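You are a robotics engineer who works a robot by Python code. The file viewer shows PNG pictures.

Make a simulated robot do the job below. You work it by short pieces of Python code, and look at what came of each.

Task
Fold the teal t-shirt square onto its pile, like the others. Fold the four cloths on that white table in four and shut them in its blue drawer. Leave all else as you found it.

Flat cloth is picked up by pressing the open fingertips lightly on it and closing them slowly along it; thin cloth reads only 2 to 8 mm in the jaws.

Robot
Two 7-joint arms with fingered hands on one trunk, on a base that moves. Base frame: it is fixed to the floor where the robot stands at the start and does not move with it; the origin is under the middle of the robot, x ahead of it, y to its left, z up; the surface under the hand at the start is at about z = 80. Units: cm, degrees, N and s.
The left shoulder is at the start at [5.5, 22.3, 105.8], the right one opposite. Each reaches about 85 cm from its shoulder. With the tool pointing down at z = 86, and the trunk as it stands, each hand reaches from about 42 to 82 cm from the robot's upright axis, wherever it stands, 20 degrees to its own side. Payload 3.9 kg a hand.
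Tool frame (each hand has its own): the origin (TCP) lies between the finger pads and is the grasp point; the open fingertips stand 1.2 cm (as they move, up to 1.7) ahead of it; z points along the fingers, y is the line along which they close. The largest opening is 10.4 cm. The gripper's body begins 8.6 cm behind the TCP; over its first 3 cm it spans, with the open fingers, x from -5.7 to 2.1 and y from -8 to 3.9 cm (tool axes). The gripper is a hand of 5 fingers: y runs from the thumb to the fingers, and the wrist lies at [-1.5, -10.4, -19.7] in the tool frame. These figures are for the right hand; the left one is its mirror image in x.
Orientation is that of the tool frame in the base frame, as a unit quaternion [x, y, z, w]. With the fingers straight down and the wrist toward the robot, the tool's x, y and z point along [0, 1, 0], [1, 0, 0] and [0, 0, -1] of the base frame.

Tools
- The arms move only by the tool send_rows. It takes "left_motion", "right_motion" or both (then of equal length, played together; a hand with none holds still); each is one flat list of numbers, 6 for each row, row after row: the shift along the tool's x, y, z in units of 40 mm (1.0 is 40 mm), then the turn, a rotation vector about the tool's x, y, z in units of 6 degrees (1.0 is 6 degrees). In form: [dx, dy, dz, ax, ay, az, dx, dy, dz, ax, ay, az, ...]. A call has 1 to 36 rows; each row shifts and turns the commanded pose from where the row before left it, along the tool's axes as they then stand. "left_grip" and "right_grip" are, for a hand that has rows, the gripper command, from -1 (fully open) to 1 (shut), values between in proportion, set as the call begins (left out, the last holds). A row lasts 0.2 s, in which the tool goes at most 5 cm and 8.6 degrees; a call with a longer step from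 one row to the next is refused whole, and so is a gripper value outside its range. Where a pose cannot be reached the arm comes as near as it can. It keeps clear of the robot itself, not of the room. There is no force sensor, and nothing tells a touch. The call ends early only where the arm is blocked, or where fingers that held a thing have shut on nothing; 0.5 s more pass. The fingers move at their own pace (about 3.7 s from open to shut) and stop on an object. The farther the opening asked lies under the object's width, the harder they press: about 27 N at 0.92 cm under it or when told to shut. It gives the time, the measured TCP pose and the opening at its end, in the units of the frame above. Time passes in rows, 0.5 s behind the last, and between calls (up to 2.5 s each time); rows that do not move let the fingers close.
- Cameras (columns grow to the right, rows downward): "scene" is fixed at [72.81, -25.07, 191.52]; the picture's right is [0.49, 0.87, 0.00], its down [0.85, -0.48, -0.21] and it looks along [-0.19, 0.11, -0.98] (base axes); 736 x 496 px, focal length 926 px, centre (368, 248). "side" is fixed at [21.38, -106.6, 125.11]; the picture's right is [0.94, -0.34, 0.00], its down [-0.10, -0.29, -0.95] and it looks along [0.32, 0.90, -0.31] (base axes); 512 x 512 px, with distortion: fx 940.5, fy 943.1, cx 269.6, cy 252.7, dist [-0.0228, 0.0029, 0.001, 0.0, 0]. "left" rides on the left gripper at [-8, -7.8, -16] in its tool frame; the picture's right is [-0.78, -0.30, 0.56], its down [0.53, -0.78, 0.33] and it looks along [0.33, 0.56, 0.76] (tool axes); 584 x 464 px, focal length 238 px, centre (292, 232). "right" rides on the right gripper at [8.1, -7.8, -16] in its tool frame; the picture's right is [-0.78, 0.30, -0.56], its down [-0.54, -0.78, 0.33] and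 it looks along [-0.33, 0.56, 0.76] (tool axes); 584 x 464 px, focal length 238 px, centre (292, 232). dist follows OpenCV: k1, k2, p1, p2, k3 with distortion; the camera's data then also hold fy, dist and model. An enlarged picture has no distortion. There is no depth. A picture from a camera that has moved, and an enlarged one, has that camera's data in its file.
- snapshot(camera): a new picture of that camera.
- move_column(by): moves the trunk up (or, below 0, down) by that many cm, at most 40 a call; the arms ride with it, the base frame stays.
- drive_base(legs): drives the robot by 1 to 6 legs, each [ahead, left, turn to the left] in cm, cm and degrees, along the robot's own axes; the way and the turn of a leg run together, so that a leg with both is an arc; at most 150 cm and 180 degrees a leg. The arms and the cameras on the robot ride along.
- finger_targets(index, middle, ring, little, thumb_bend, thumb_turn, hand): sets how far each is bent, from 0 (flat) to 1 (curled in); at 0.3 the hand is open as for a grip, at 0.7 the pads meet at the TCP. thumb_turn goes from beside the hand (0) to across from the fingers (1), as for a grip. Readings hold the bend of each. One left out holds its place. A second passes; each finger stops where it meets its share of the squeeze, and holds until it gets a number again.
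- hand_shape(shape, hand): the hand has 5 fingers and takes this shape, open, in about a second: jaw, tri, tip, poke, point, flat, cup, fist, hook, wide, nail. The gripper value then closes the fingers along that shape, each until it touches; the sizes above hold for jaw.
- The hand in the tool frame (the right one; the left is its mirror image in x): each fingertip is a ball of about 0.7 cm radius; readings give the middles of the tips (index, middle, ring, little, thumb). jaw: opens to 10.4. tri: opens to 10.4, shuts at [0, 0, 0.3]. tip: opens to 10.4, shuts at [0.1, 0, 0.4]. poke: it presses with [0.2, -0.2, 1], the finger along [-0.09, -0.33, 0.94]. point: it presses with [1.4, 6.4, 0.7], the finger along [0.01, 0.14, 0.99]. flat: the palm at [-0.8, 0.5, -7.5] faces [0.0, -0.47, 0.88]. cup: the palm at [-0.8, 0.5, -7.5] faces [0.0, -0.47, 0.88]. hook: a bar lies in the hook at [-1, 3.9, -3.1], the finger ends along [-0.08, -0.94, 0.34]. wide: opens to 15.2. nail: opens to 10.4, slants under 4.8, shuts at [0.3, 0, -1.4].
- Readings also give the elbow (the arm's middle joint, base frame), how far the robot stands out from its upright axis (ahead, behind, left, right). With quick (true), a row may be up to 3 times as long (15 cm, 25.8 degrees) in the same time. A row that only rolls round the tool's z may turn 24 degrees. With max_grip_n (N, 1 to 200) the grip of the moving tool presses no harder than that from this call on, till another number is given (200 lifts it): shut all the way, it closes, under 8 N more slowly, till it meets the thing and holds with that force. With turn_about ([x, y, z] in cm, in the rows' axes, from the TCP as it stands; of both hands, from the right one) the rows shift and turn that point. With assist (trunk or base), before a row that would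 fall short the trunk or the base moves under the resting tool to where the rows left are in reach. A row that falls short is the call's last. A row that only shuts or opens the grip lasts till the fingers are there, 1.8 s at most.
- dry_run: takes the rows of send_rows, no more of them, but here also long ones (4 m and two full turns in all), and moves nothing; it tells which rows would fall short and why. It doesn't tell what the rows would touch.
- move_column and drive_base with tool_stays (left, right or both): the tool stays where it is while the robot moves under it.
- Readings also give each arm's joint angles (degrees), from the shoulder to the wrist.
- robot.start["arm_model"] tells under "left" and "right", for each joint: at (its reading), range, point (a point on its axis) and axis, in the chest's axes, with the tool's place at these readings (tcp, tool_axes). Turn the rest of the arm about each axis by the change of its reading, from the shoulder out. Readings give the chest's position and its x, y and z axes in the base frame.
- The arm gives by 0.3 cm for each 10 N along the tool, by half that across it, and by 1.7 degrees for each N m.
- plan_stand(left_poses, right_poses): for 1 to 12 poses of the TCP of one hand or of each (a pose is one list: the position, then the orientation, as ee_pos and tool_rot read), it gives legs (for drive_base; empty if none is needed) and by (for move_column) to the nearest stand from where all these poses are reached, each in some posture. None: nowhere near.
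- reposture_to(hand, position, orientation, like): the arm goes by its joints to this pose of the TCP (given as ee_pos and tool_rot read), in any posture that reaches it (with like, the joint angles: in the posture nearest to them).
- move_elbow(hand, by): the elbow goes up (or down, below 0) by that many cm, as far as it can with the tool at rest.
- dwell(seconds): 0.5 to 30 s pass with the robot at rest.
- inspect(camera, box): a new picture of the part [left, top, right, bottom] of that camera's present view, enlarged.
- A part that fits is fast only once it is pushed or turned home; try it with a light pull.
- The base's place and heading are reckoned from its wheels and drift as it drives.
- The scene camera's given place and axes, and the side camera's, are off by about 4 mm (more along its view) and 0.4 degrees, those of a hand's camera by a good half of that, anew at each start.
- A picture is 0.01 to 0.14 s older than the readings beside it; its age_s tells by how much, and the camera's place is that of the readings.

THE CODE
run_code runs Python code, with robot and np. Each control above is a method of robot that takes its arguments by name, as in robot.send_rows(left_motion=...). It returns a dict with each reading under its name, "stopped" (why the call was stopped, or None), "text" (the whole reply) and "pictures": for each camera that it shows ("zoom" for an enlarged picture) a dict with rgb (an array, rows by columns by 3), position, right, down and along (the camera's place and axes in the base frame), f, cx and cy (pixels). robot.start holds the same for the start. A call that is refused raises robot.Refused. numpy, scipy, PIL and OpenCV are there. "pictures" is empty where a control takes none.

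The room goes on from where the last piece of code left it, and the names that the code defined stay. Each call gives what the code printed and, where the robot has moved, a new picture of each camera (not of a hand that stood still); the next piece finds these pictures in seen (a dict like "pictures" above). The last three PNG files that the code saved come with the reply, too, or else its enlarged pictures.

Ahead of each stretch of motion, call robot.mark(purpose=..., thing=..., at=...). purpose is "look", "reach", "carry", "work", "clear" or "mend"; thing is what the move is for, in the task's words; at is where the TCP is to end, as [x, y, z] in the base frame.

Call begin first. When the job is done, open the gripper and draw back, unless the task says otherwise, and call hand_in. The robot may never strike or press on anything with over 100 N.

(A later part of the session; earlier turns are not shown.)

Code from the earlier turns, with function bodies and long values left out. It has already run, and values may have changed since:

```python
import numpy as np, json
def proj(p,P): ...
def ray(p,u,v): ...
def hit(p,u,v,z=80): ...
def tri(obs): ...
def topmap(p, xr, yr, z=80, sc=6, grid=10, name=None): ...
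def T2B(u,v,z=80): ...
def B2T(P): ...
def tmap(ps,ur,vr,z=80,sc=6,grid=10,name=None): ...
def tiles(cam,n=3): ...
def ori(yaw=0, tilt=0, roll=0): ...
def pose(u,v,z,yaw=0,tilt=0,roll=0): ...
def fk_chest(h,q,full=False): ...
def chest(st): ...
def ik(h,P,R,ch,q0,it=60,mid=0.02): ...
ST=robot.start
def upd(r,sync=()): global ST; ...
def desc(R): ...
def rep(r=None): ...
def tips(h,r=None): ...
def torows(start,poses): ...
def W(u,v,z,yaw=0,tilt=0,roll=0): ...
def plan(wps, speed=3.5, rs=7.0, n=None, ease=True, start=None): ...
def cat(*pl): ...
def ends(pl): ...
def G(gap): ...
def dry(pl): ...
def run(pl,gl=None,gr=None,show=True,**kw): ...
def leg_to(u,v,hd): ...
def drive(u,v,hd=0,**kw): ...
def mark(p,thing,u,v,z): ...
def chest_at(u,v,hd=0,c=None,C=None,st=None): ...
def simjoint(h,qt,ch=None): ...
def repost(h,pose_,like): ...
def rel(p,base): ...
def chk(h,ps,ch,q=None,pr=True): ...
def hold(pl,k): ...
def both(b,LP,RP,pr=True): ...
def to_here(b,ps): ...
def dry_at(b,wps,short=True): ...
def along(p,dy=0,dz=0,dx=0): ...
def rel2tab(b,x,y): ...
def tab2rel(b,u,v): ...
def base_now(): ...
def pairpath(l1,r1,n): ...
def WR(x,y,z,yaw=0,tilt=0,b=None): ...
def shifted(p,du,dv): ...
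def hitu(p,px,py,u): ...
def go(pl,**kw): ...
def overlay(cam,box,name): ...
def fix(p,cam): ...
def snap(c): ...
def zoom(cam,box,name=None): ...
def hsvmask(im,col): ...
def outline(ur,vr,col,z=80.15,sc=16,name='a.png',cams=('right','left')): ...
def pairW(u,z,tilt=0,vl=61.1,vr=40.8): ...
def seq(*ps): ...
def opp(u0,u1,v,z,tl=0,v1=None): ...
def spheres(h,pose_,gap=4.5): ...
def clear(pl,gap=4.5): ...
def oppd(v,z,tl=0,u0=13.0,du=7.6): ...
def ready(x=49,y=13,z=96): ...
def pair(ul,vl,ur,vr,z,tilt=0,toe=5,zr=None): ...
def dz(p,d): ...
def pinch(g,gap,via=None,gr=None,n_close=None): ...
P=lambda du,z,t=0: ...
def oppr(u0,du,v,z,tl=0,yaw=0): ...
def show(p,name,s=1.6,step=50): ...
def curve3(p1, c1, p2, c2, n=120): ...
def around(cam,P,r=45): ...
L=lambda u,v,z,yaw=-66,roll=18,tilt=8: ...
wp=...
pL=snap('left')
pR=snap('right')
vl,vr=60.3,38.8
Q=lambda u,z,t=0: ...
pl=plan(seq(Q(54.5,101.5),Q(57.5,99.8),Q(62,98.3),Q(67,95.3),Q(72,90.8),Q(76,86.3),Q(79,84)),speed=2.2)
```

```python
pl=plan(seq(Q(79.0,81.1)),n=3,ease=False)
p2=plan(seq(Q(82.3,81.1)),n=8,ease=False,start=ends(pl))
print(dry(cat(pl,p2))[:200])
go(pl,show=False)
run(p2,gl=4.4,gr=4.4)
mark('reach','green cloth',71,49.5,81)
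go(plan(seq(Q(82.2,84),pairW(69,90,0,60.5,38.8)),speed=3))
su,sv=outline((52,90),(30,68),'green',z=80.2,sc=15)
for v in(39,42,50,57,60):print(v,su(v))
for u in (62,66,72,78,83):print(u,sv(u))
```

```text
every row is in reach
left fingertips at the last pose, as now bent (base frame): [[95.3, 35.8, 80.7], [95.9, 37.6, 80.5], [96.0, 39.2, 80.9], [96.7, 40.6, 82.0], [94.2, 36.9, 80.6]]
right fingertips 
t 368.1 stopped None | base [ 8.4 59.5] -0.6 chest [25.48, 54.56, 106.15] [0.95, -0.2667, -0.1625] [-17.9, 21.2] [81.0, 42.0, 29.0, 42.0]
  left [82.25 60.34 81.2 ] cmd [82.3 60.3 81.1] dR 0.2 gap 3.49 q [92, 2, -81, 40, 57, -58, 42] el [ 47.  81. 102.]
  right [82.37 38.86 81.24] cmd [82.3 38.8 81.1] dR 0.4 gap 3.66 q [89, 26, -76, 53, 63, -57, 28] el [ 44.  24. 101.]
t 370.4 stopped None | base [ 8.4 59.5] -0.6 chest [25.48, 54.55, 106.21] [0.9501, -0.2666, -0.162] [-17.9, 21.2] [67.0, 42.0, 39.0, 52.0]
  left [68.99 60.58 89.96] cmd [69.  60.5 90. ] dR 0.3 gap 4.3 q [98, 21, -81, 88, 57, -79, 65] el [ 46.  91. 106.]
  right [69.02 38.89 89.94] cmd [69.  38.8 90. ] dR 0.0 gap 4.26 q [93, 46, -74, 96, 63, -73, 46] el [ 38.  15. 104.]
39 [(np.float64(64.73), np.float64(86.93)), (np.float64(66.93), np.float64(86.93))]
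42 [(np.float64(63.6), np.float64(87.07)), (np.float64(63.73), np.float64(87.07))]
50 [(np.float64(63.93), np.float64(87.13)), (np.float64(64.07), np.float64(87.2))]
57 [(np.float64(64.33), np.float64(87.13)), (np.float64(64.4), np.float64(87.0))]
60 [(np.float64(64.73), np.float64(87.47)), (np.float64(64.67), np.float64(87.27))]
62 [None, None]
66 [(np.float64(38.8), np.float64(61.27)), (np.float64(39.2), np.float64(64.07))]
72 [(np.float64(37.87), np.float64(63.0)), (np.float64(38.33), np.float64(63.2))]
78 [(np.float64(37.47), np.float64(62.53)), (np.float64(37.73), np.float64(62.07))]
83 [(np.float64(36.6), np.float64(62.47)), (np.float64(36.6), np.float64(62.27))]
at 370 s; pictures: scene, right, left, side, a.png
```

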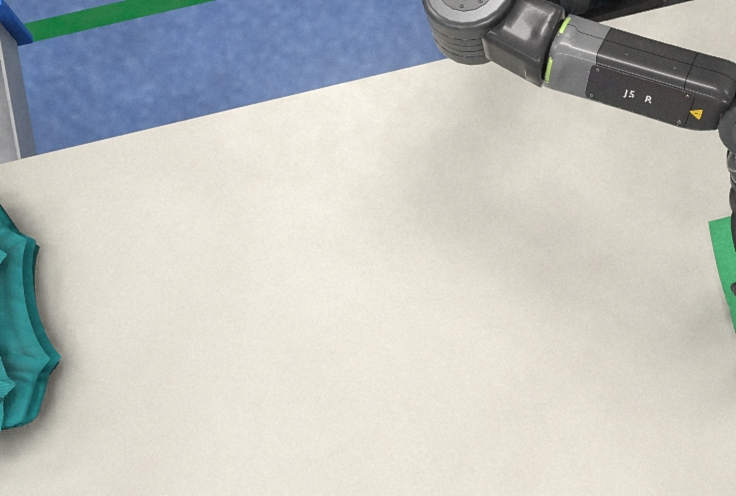

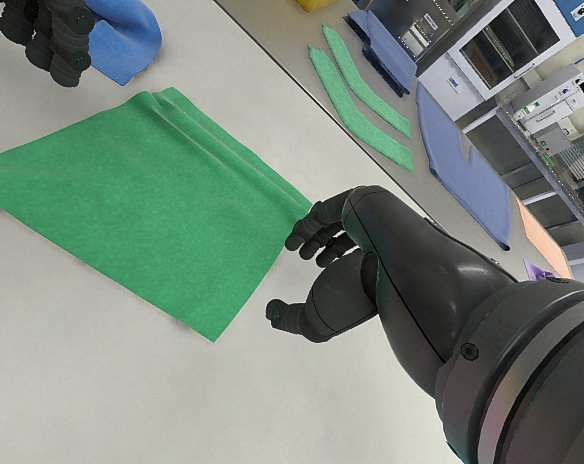

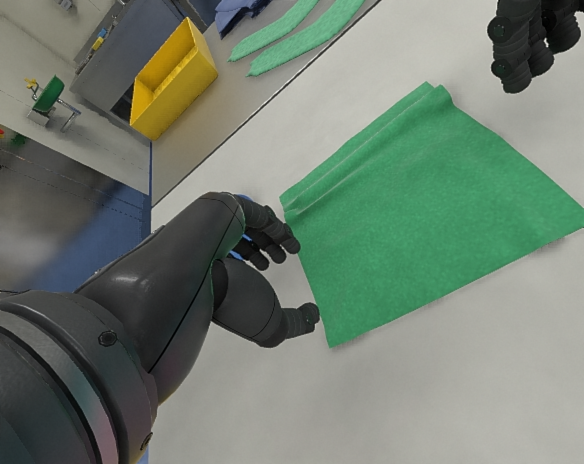

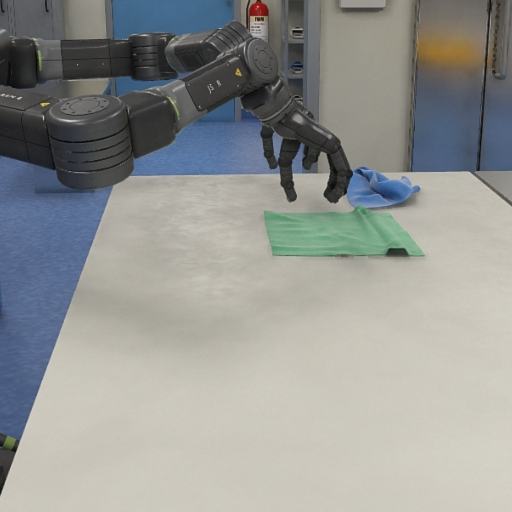

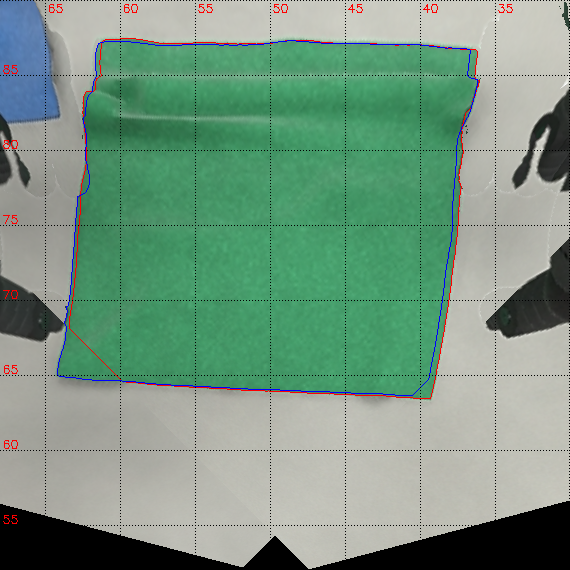

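```python
g=pair(77.25,60.55,75.9,40.0,80.92)
mark('reach','green cloth',76.6,50.3,81)
pinch(g,4.4)
zoom('side',[250,150,430,280],'c.png');None
```

```text
clear 1.3
{'left': array([77.22, 60.63, 81.2 ]), 'right': array([75.99, 40.13, 81.27])}
t 376.3 stopped None | base [ 8.4 59.5] -0.6 chest [25.37, 54.6, 106.18] [0.9502, -0.2667, -0.1611] [-17.9, 21.2] [74.0, 42.0, 35.0, 47.0]
  left [77.26 60.6  81.3 ] cmd [77.25 60.55 80.97] dR 0.4 gap 0.0 q [91, 13, -84, 63, 56, -62, 49] el [ 46.  87. 101.]
  right [75.96 40.18 81.3 ] cmd [75.9  40.   80.97] dR 0.3 gap 0.0 q [87, 35, -78, 77, 56, -62, 45] el [ 41.  20. 100.]
[array([ 0.17,  0.49, -0.95]), array([ 0.48,  0.29, -0.98])]
at 376 s; pictures: scene, right, left, side, c.png
```

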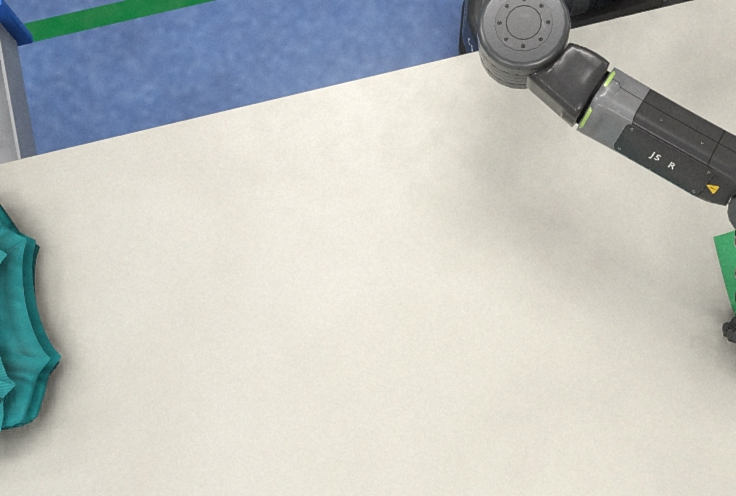

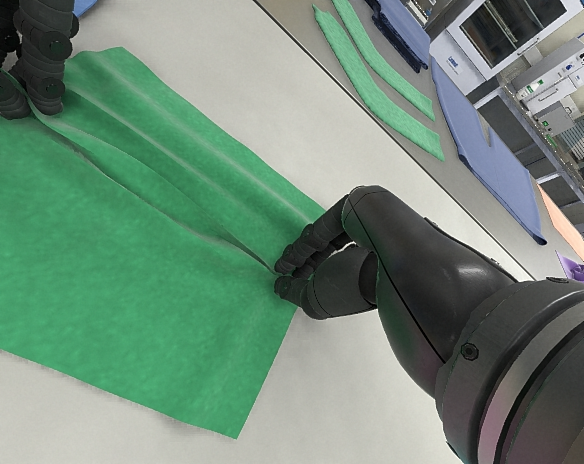

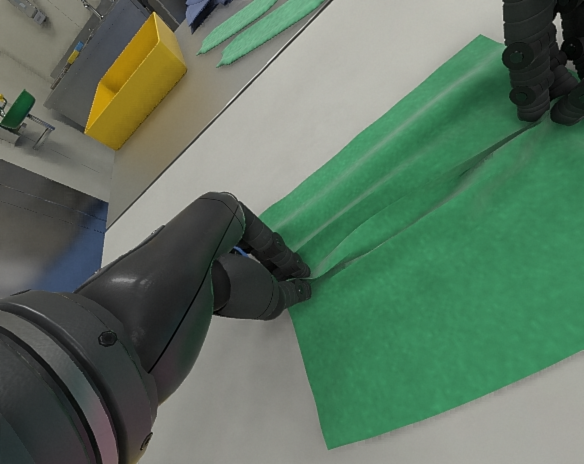

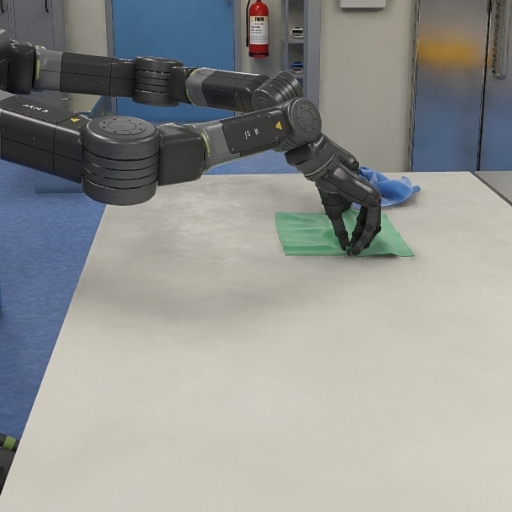

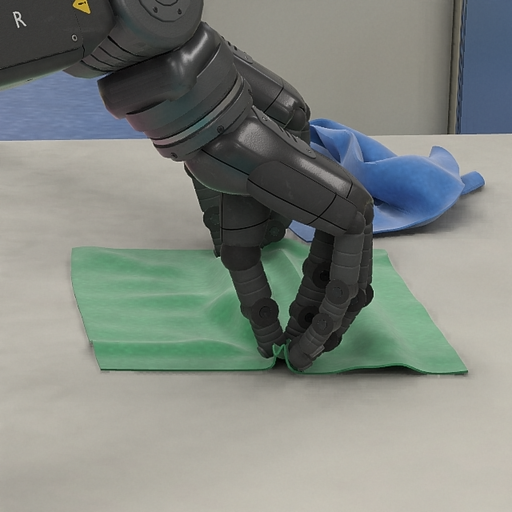

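```python
mark('work','green cloth',55.2,56,94)
vl,vr=66.2,45.75
pl=plan(seq(pair(76.6,60.6,75.3,40.1,85),pair(70,62.3,69.2,41.85,93.5),pair(55.2,vl,55.2,vr,94.2)),speed=2.6)
go(pl)
zoom('side',[140,80,320,260],'c.png');None
```

```text
t 380.0 stopped None | base [ 8.4 59.5] -0.6 chest [25.47, 54.61, 106.04] [0.9498, -0.2667, -0.1635] [-17.9, 21.2] [52.0, 42.0, 47.0, 52.0]
  left [55.18 66.21 94.17] cmd [55.2 66.2 94.2] dR 0.2 gap 0.0 q [103, 36, -77, 122, 64, -92, 79] el [ 42.  99. 108.]
  right [55.25 45.8  94.21] cmd [55.2  45.75 94.2 ] dR 0.3 gap 0.0 q [99, 47, -72, 125, 66, -90, 70] el [ 37.  14. 106.]
at 380 s; pictures: scene, right, left, side, c.png
```

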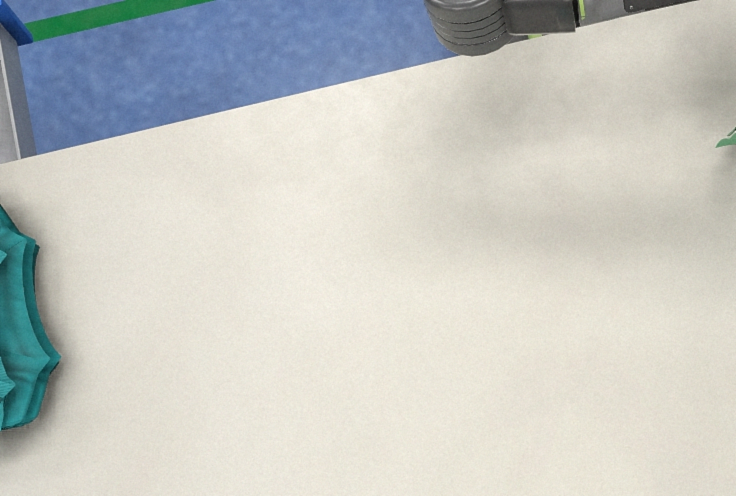

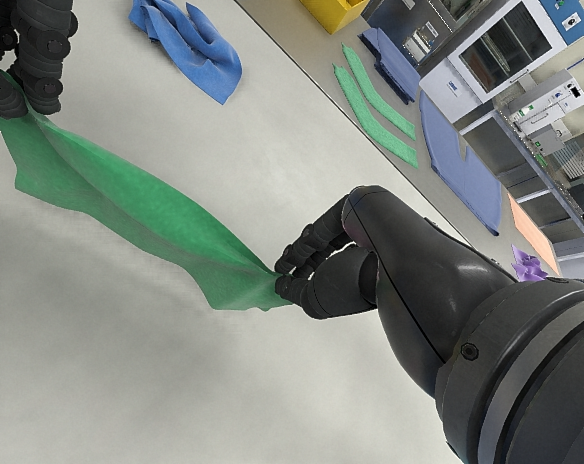

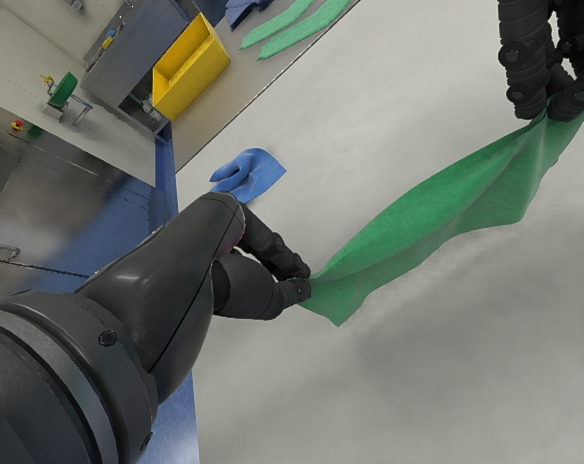

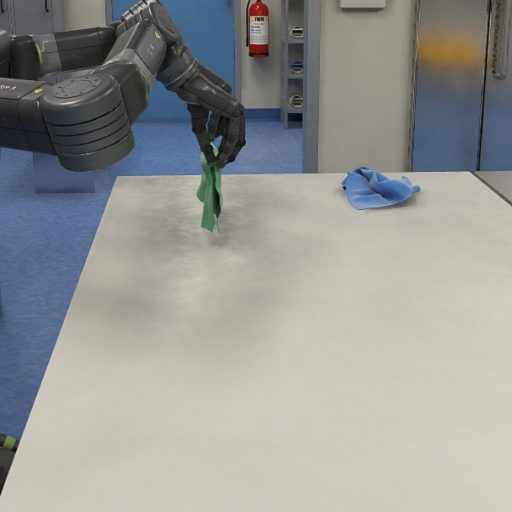

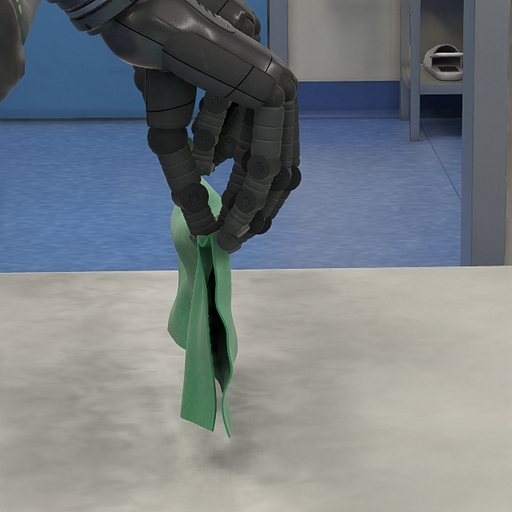

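```python
u0=54.5
mark('work','green cloth',u0+13.3,56,82)
P=lambda du,z,t=0: pairW(u0+du,z,t,vl,vr)
pl=plan(seq(P(0,92.4),P(2.3,91.4),P(5.3,90.5),P(8.3,88.6,-2),P(11.3,85.2,-6),P(13.3,82,-10)),speed=1.8)
go(pl)
zoom('side',[170,130,350,280],'c.png');None
```

```text
t 383.6 stopped None | base [ 8.4 59.5] -0.6 chest [25.54, 54.6, 106.11] [0.9498, -0.2667, -0.1634] [-17.9, 21.2] [65.0, 42.0, 42.0, 47.0]
  left [67.73 66.19 81.87] cmd [67.8 66.2 82. ] dR 0.2 gap 0.0 q [92, 27, -84, 88, 62, -75, 59] el [ 44.  95. 102.]
  right [67.81 45.88 81.94] cmd [67.8  45.75 82.  ] dR 0.3 gap 0.0 q [90, 35, -80, 90, 63, -75, 51] el [ 41.  20. 101.]
at 384 s; pictures: scene, right, left, side, c.png
```

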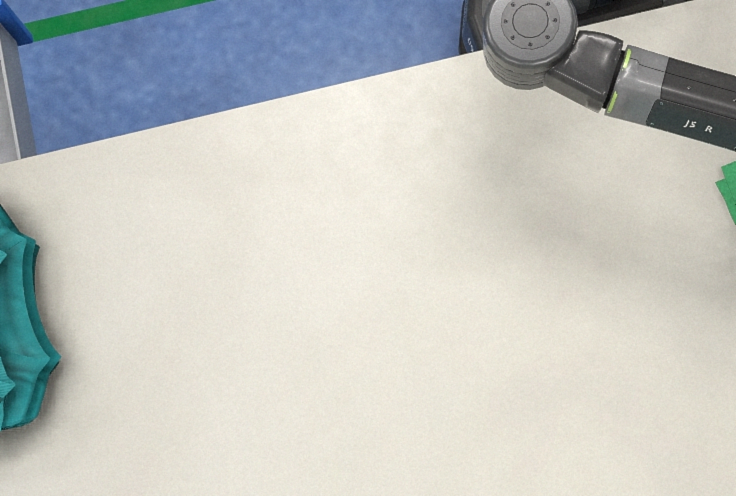

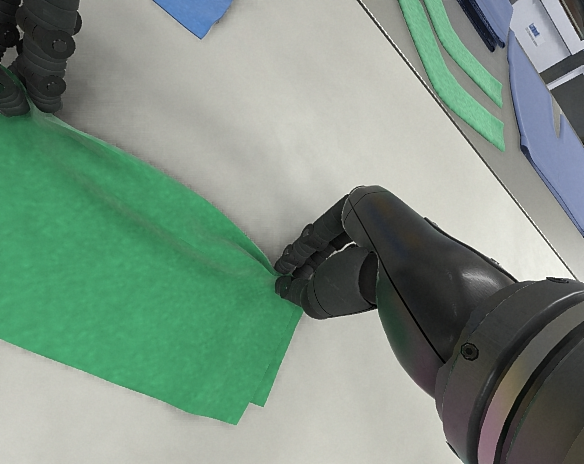

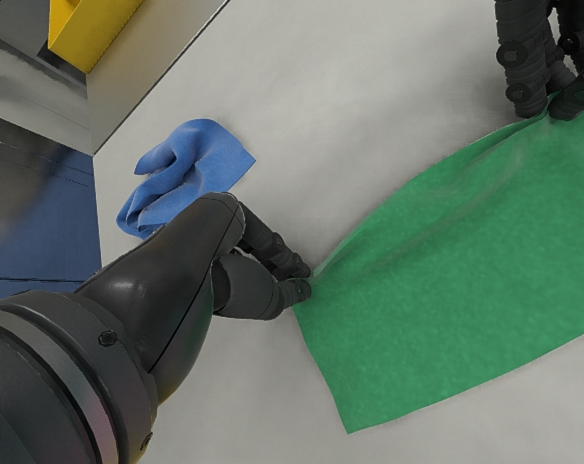

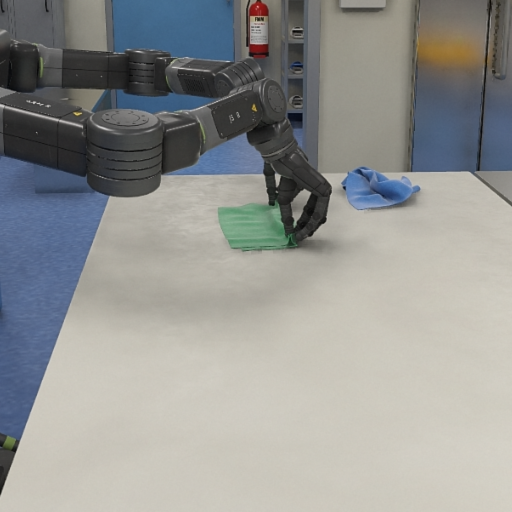

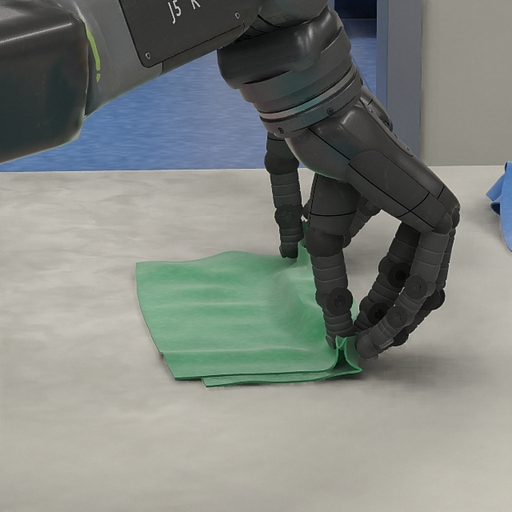

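```python
zoom('side',[222,205,308,265],'a.png');zoom('left',[280,260,500,450],'b.png');zoom('right',[150,270,330,440],'c.png');None
```

```text
at 384 s; pictures: a.png, b.png, c.png
```

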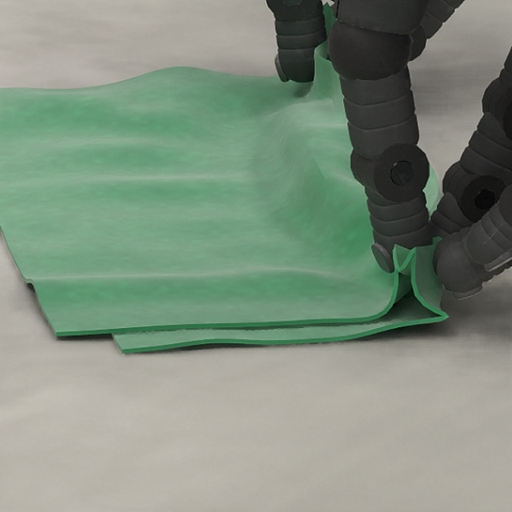

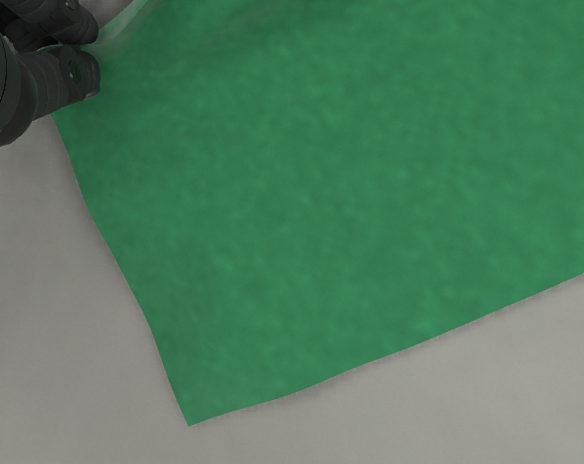

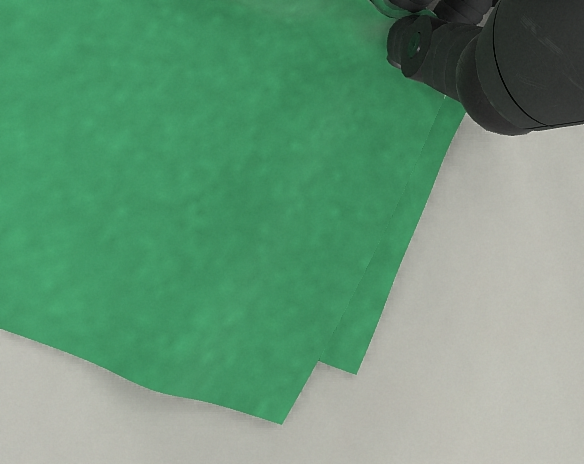

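```python
go(plan(seq(P(15.0,82,-10)),n=3,ease=False))
zoom('side',[226,205,312,265],'a.png');zoom('left',[280,260,500,450],'b.png');zoom('right',[150,270,330,440],'c.png');None
```

```text
t 384.8 stopped None | base [ 8.4 59.5] -0.6 chest [25.56, 54.59, 106.11] [0.9498, -0.2667, -0.1635] [-17.9, 21.2] [67.0, 42.0, 42.0, 46.0]
  left [69.44 66.19 81.9 ] cmd [69.5 66.2 82. ] dR 0.2 gap 0.0 q [92, 26, -83, 83, 63, -74, 56] el [ 44.  94. 102.]
  right [69.52 45.87 82.  ] cmd [69.5  45.75 82.  ] dR 0.3 gap 0.0 q [90, 33, -79, 85, 63, -74, 49] el [ 42.  21. 101.]
at 385 s; pictures: scene, right, left, side, a.png, b.png, c.png
```

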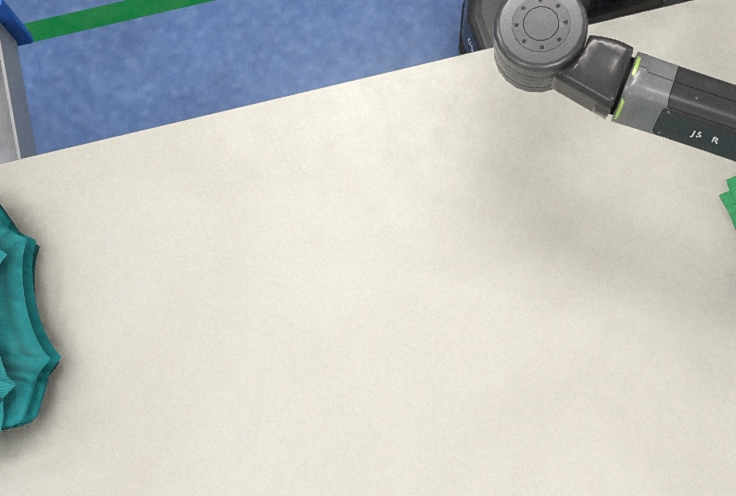

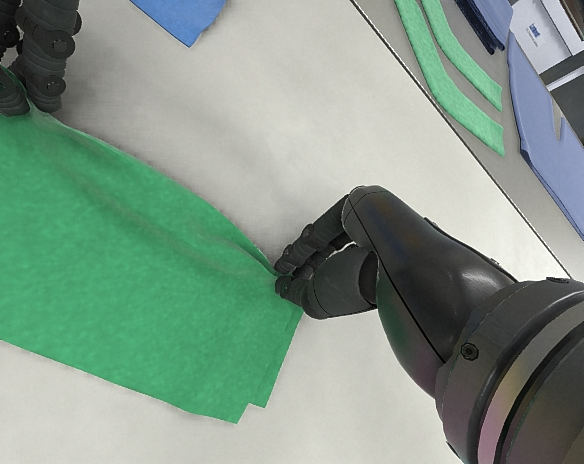

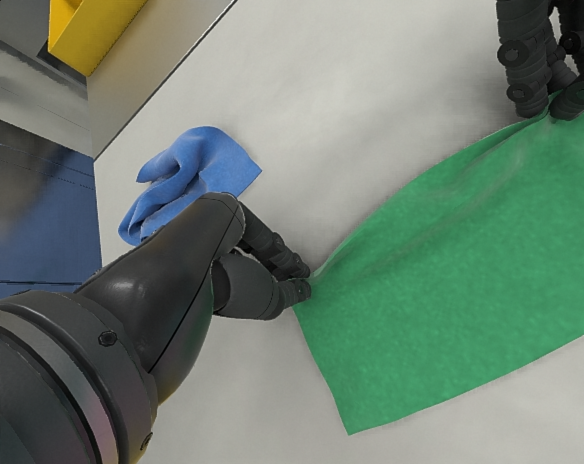

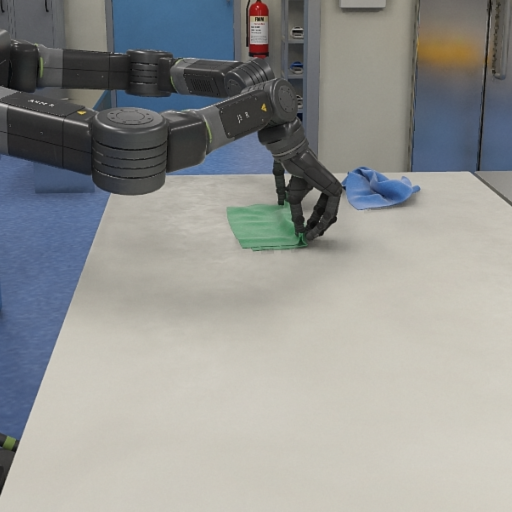

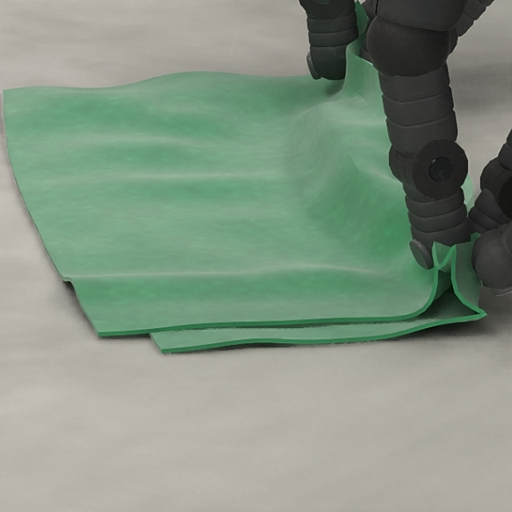

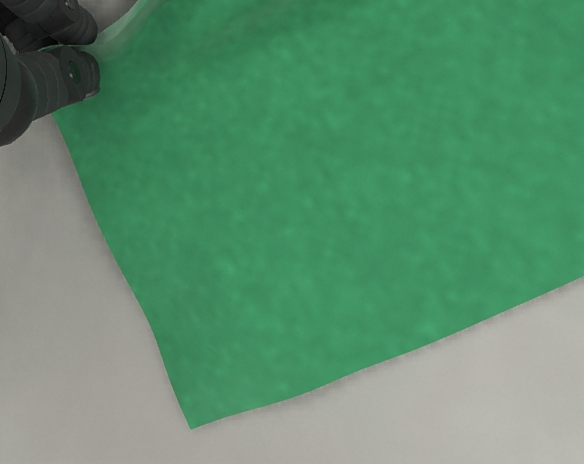

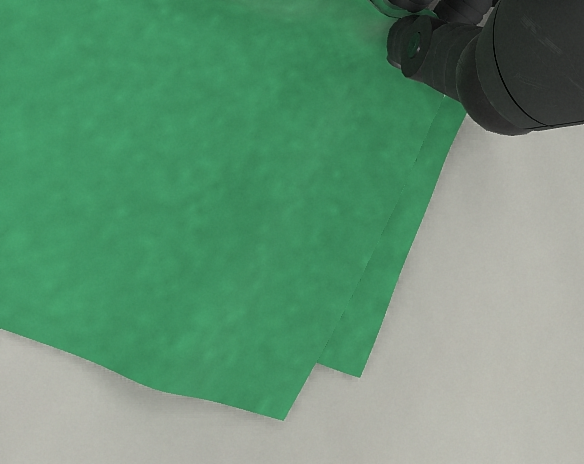

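```python
mark('clear','green cloth',62,56,92)
run(plan(seq(P(16.2,82.2,-10)),n=6,ease=False),gl=3.5,gr=3.5,show=False)
nxt={'left':W(61,67.5,92,-25,0,0),'right':W(66,45,92,25,0,3)}
go(plan(seq(P(16.2,85,-8),nxt),speed=3.2),gl=4.5,gr=4.5)
su,sv=outline((52,78),(38,74),'green',z=80.3)
for v in(46,50,56,62,66):print(v,su(v))
for u in (60,62,65,68,70):print(u,sv(u))
zoom('side',[222,190,322,270],'b.png');None
```

```text
t 388.2 stopped None | base [ 8.4 59.5] -0.6 chest [25.47, 54.62, 106.19] [0.9501, -0.2668, -0.162] [-17.9, 21.2] [65.0, 42.0, 48.0, 51.0]
  left [60.94 67.48 91.94] cmd [61.  67.5 92. ] dR 0.2 gap 4.26 q [99, 40, -78, 111, 67, -76, 48] el [ 41. 101. 106.]
  right [66.08 45.22 91.99] cmd [66. 45. 92.] dR 0.3 gap 4.25 q [94, 43, -72, 98, 73, -71, 31] el [ 39.  16. 104.]
46 [(np.float64(58.88), np.float64(71.69)), (np.float64(59.0), np.float64(71.81))]
50 [(np.float64(58.69), np.float64(71.38)), (np.float64(58.75), np.float64(71.38))]
56 [(np.float64(58.44), np.float64(71.25)), (np.float64(58.44), np.float64(71.12))]
62 [(np.float64(58.38), np.float64(71.38)), (np.float64(58.38), np.float64(71.5))]
66 [(np.float64(58.56), np.float64(71.44)), (np.float64(58.56), np.float64(71.62))]
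60 [(np.float64(43.56), np.float64(68.62)), (np.float64(43.94), np.float64(68.75))]
62 [(np.float64(42.12), np.float64(68.31)), (np.float64(42.44), np.float64(68.5))]
65 [(np.float64(42.31), np.float64(68.62)), (np.float64(42.75), np.float64(68.5))]
68 [(np.float64(42.5), np.float64(68.25)), (np.float64(42.75), np.float64(68.38))]
70 [(np.float64(42.88), np.float64(68.62)), (np.float64(42.81), np.float64(68.44))]
at 388 s; pictures: scene, right, left, side, a.png, b.png
```

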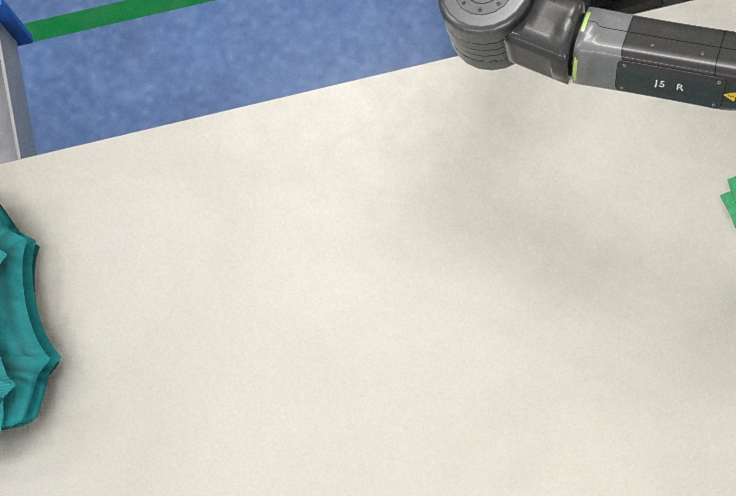

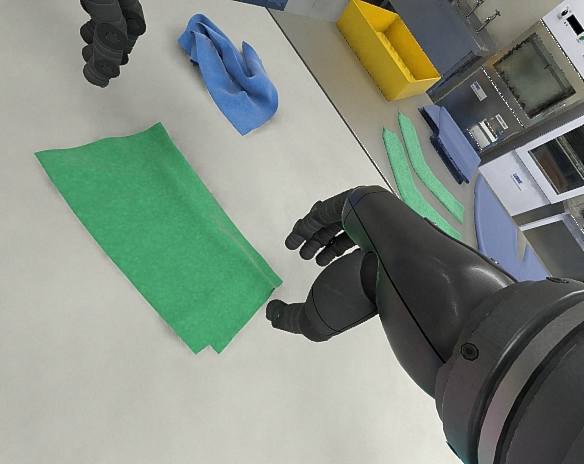

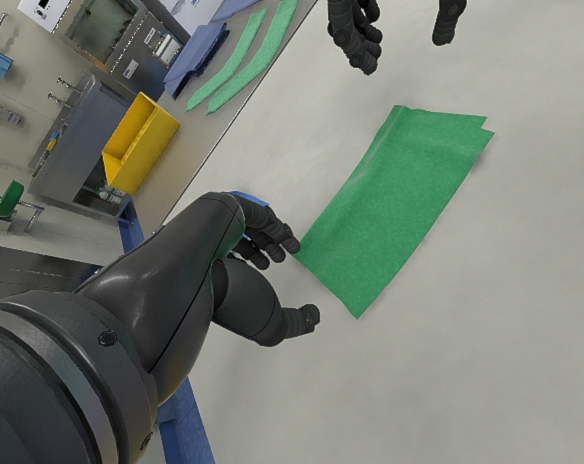

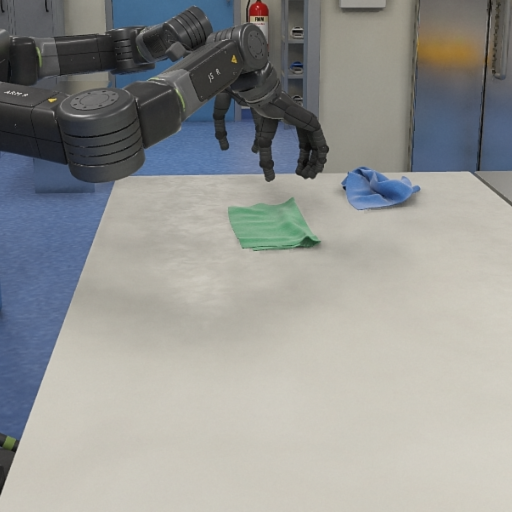

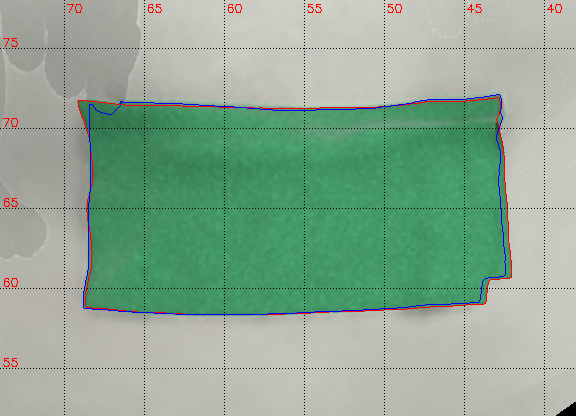

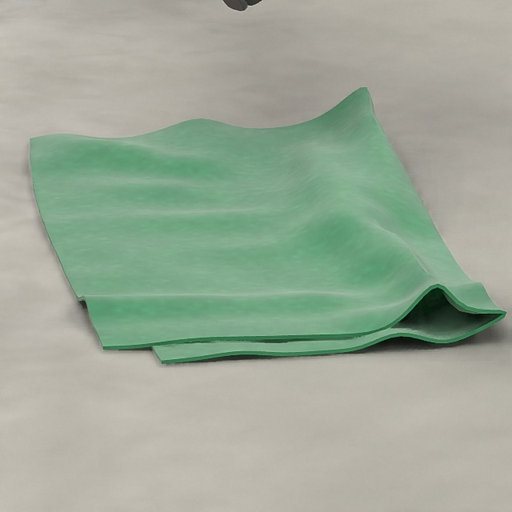

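```python
un,uf,vm=61.9,69.8,55.65
mark('reach','green cloth',un,vm,81)
mid={'left':W(un-1.5,vm+6,91.5,-58,0,2),'right':W(uf,vm-6,91.5,58,0,4)}
pl=plan(seq(mid,opp(un-0.8,uf+0.2,vm,89),opp(un,uf,vm,84.5)),speed=3.5,rs=7.5)
g=opp(un,uf,vm,81.0)
pl=cat(pl,plan(seq(g),n=3,ease=False,start=ends(pl)))
print(clear(pl,4.5))
go(pl,gl=4.5,gr=4.5)
run(hold(seq(dz(g,0.05)),9),gl=0,gr=0,max_grip_n=8)
print([np.array(ST[h+'_fingertips'])[[0,1,4],1] for h in g])
zoom('side',[200,160,340,280],'c.png');zoom('left',[230,170,400,340],'b.png');None
```

```text
[11.3 12.5 11.2  9.6  7.2  4.5  2.9  2.1  1.7  2.1  1.5  1.1  1.1  1.1
  1.1]
t 391.8 stopped None | base [ 8.4 59.5] -0.6 chest [25.42, 54.67, 106.14] [0.9501, -0.2668, -0.1618] [-17.9, 21.2] [70.0, 42.0, 40.0, 35.0]
  left [61.86 55.63 81.32] cmd [61.9  55.65 81.  ] dR 0.4 gap 4.3 q [85, 21, -77, 83, 92, -61, -35] el [45. 91. 98.]
  right [69.83 55.93 81.3 ] cmd [69.8  55.65 81.  ] dR 0.2 gap 4.3 q [86, 11, -67, 45, 101, -80, -60] el [46. 32. 99.]
t 395.9 stopped None | base [ 8.4 59.5] -0.6 chest [25.42, 54.67, 106.11] [0.95, -0.2668, -0.162] [-17.9, 21.2] [70.0, 42.0, 39.0, 35.0]
  left [61.85 55.56 81.43] cmd [61.9  55.65 81.05] dR 0.3 gap 0.0 q [86, 21, -77, 83, 92, -62, -35] el [45. 91. 99.]
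  right [69.83 55.9  81.36] cmd [69.8  55.65 81.05] dR 0.2 gap 0.0 q [86, 11, -67, 45, 101, -80, -60] el [46. 32. 99.]
[array([ 0.48,  0.25, -0.94]), array([ 0.38,  0.35, -1.08])]
at 396 s; pictures: scene, right, left, side, c.png, b.png
```

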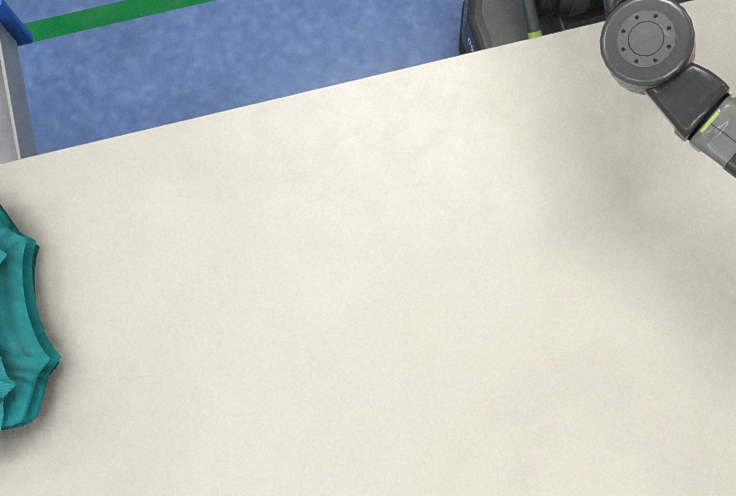

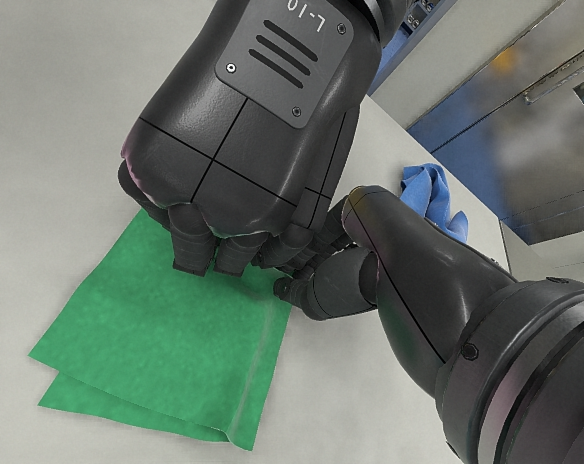

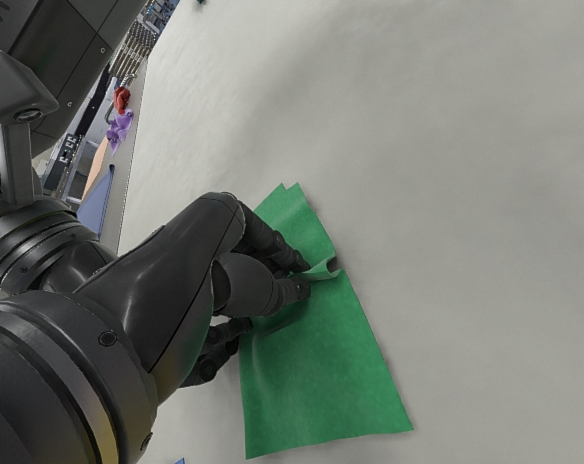

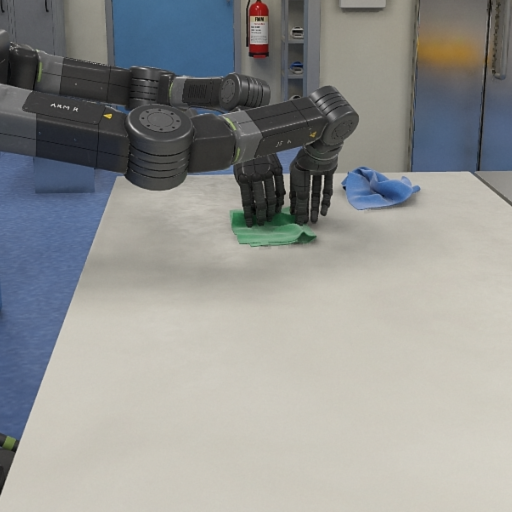

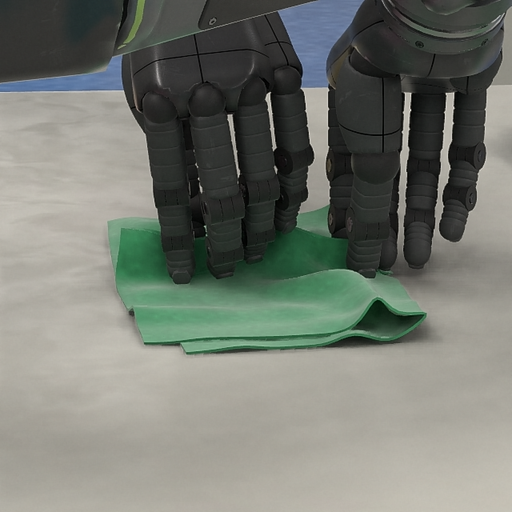

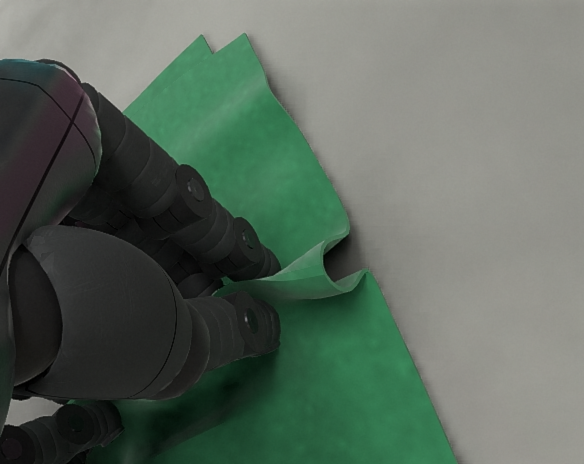

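```python
mark('work','green cloth',59.2,56.2,96)
pl=plan(seq(opp(un,uf-0.05,vm,85),opp(59.2,67.05,56.2,96)),speed=2.3)
go(pl)
zoom('side',[180,100,330,250],'c.png');zoom('left',[230,220,430,380],'b.png');zoom('right',[120,220,320,380],'a.png');None
```

```text
t 398.0 stopped None | base [ 8.4 59.5] -0.6 chest [25.57, 54.62, 106.14] [0.9498, -0.2667, -0.1633] [-17.9, 21.2] [68.0, 42.0, 40.0, 37.0]
  left [59.21 56.22 95.97] cmd [59.2 56.2 96. ] dR 0.2 gap 0.0 q [99, 22, -71, 88, 100, -73, -25] el [ 45.  92. 106.]
  right [67.08 56.45 95.99] cmd [67.05 56.2  96.  ] dR 0.1 gap 0.0 q [99, 15, -65, 55, 106, -89, -46] el [ 46.  30. 106.]
at 399 s; pictures: scene, right, left, side, c.png, b.png, a.png
```

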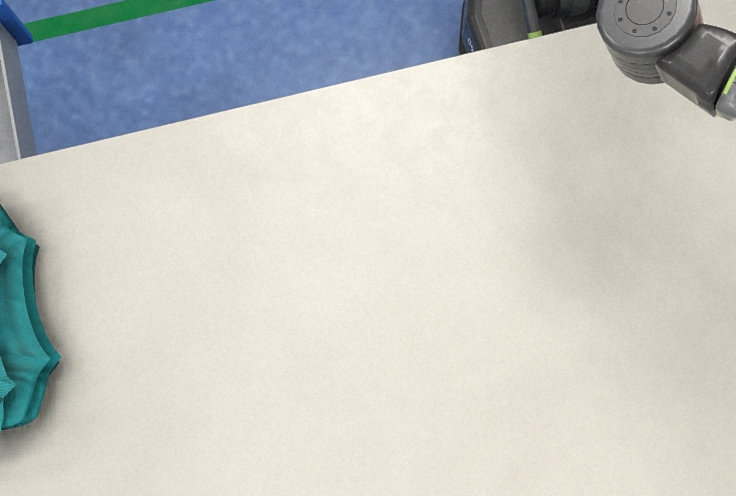

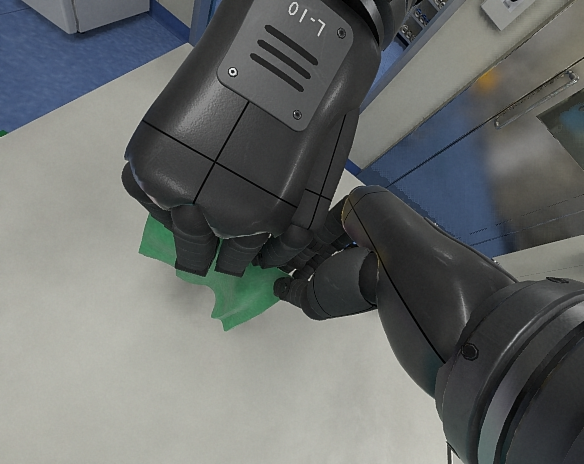

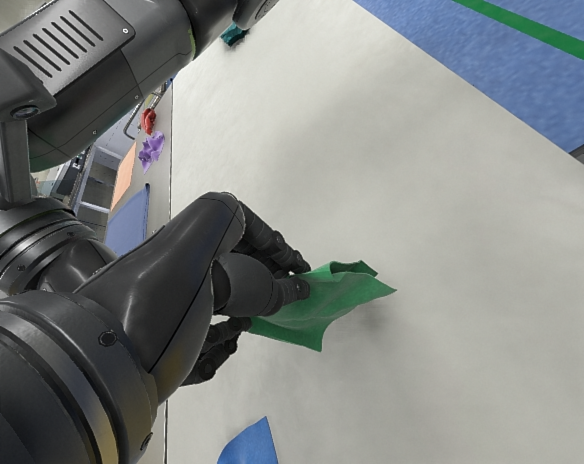

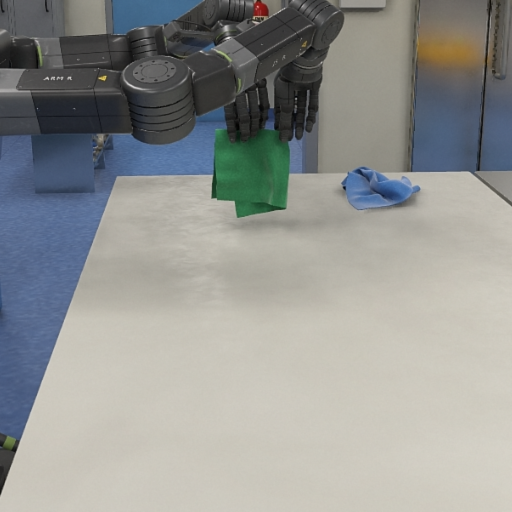

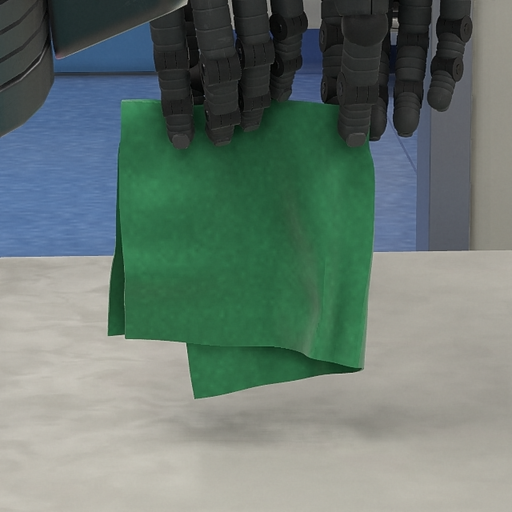

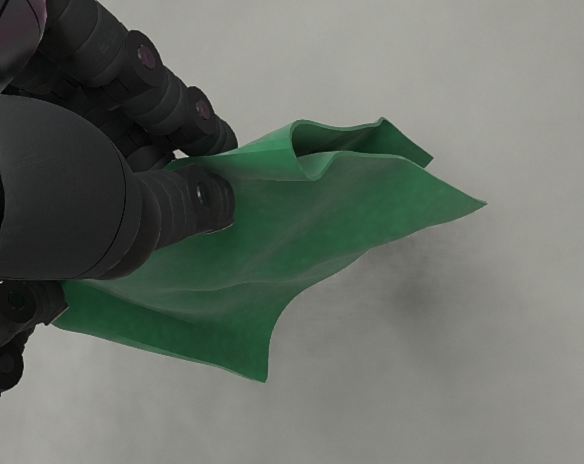

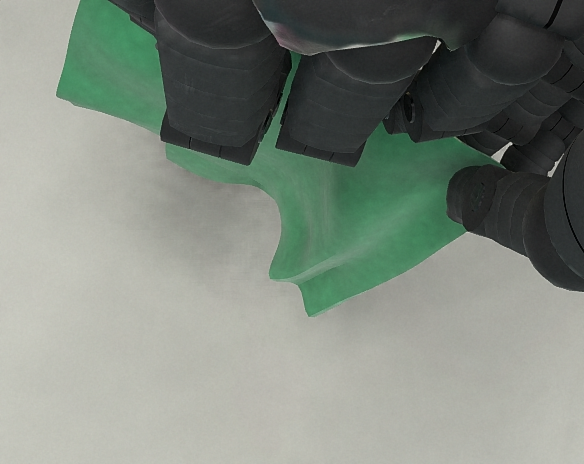

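```python
mark('mend','green cloth',66,55,105)
pl=plan(seq(opp(60.5,68.35,55.5,104.5)),speed=2.8)
print(dry(pl)[:120])
p2=hold(seq(ends(pl)),4)
p3=plan({'left':[W(61,55.5,105,-90,0,6),W(70,55,105,-85,0,12)],'right':[W(68.6,53.5,108.5,88,0,5),W(62,33,103,35,0,3)]},speed=3.5,rs=7.5,start=ends(pl))
print(clear(cat(pl,p2,p3),4));print(dry(cat(pl,p2,p3))[:300])
```

```text
every row is in reach
left fingertips at the last pose, as now bent (base frame): [[72.2, 37.4, 103.9], [74.0, 37.1, 104
[ 1.1  1.1  1.1  1.1  1.1  1.1  1.1  1.1  1.1  1.1  1.5  1.8  1.5  0.4
 -0.2  2.   4.9  8.1 11.3 13.2]
every row is in reach
left fingertips at the last pose, as now bent (base frame): [[81.3, 34.4, 104.3], [83.2, 34.3, 104.7], [84.6, 34.3, 105.4], [85.8, 33.9, 107.0], [82.3, 35.6, 104.5]]
right fingertips at the last pose, as now bent (base frame): [[68.6, 16.4, 102.6], [69.3, 14.8, 102.5], [69.3, 1
at 399 s; pictures: scene, side
```

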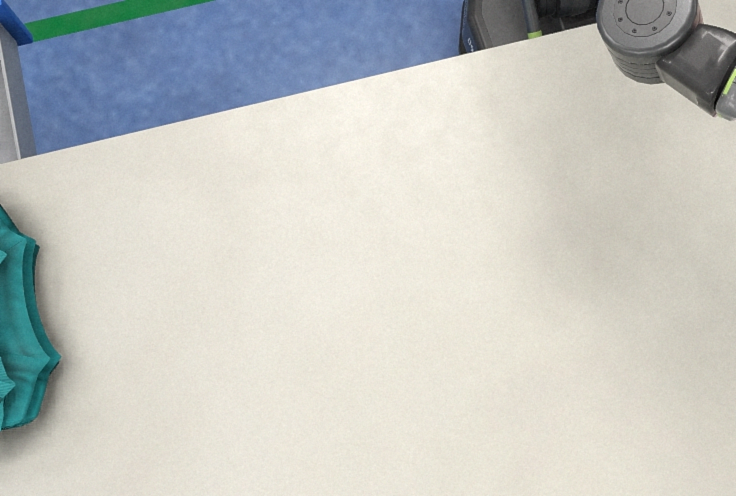

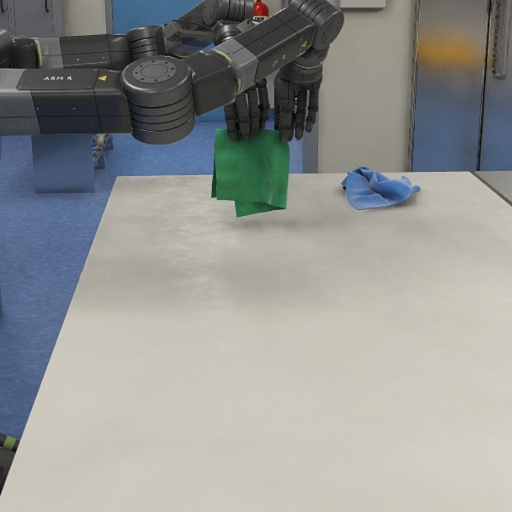

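```python
p3=plan({'left':[W(60.3,55.7,104.8,-90,0,5),W(62,55.5,105,-90,0,8),W(70,55,105,-88,0,12)],'right':[W(68.8,53,106.5,88,0,5),W(67,43,105,65,0,4),W(62,32,100,30,0,3)]},speed=3.5,rs=7.5,start=ends(pl))
c=clear(cat(pl,p2,p3),4);print(c);t=dry(cat(pl,p2,p3));print(t[:60])
assert c.min()>0.8 and t.startswith('every')
run(pl,show=False);run({'right':p2['right']+p2['right'][:2]},gr=4,show=False);run(p3)
zoom('side',[200,50,400,250],'c.png');None
```

```text
[ 1.1  1.1  1.1  1.1  1.1  1.1  1.1  1.1  1.1  1.1  2.   2.4  2.1  2.2
  4.1  6.6  9.3 11.8 13.9 15. ]
every row is in reach
left fingertips at the last pose, as n
t 407.2 stopped None | base [ 8.4 59.5] -0.6 chest [25.48, 54.47, 106.12] [0.95, -0.2665, -0.1629] [-17.9, 21.2] [67.0, 42.0, 33.0, 57.0]
  left [ 69.98  54.92 104.95] cmd [ 70.  55. 105.] dR 0.1 gap 0.0 q [110, 8, -68, 53, 100, -79, -44] el [ 46.  84. 112.]
  right [62.04 32.14 99.99] cmd [ 62.  32. 100.] dR 0.2 gap 4.02 q [100, 60, -65, 98, 92, -78, 9] el [ 31.   9. 107.]
at 407 s; pictures: scene, right, left, side, c.png
```

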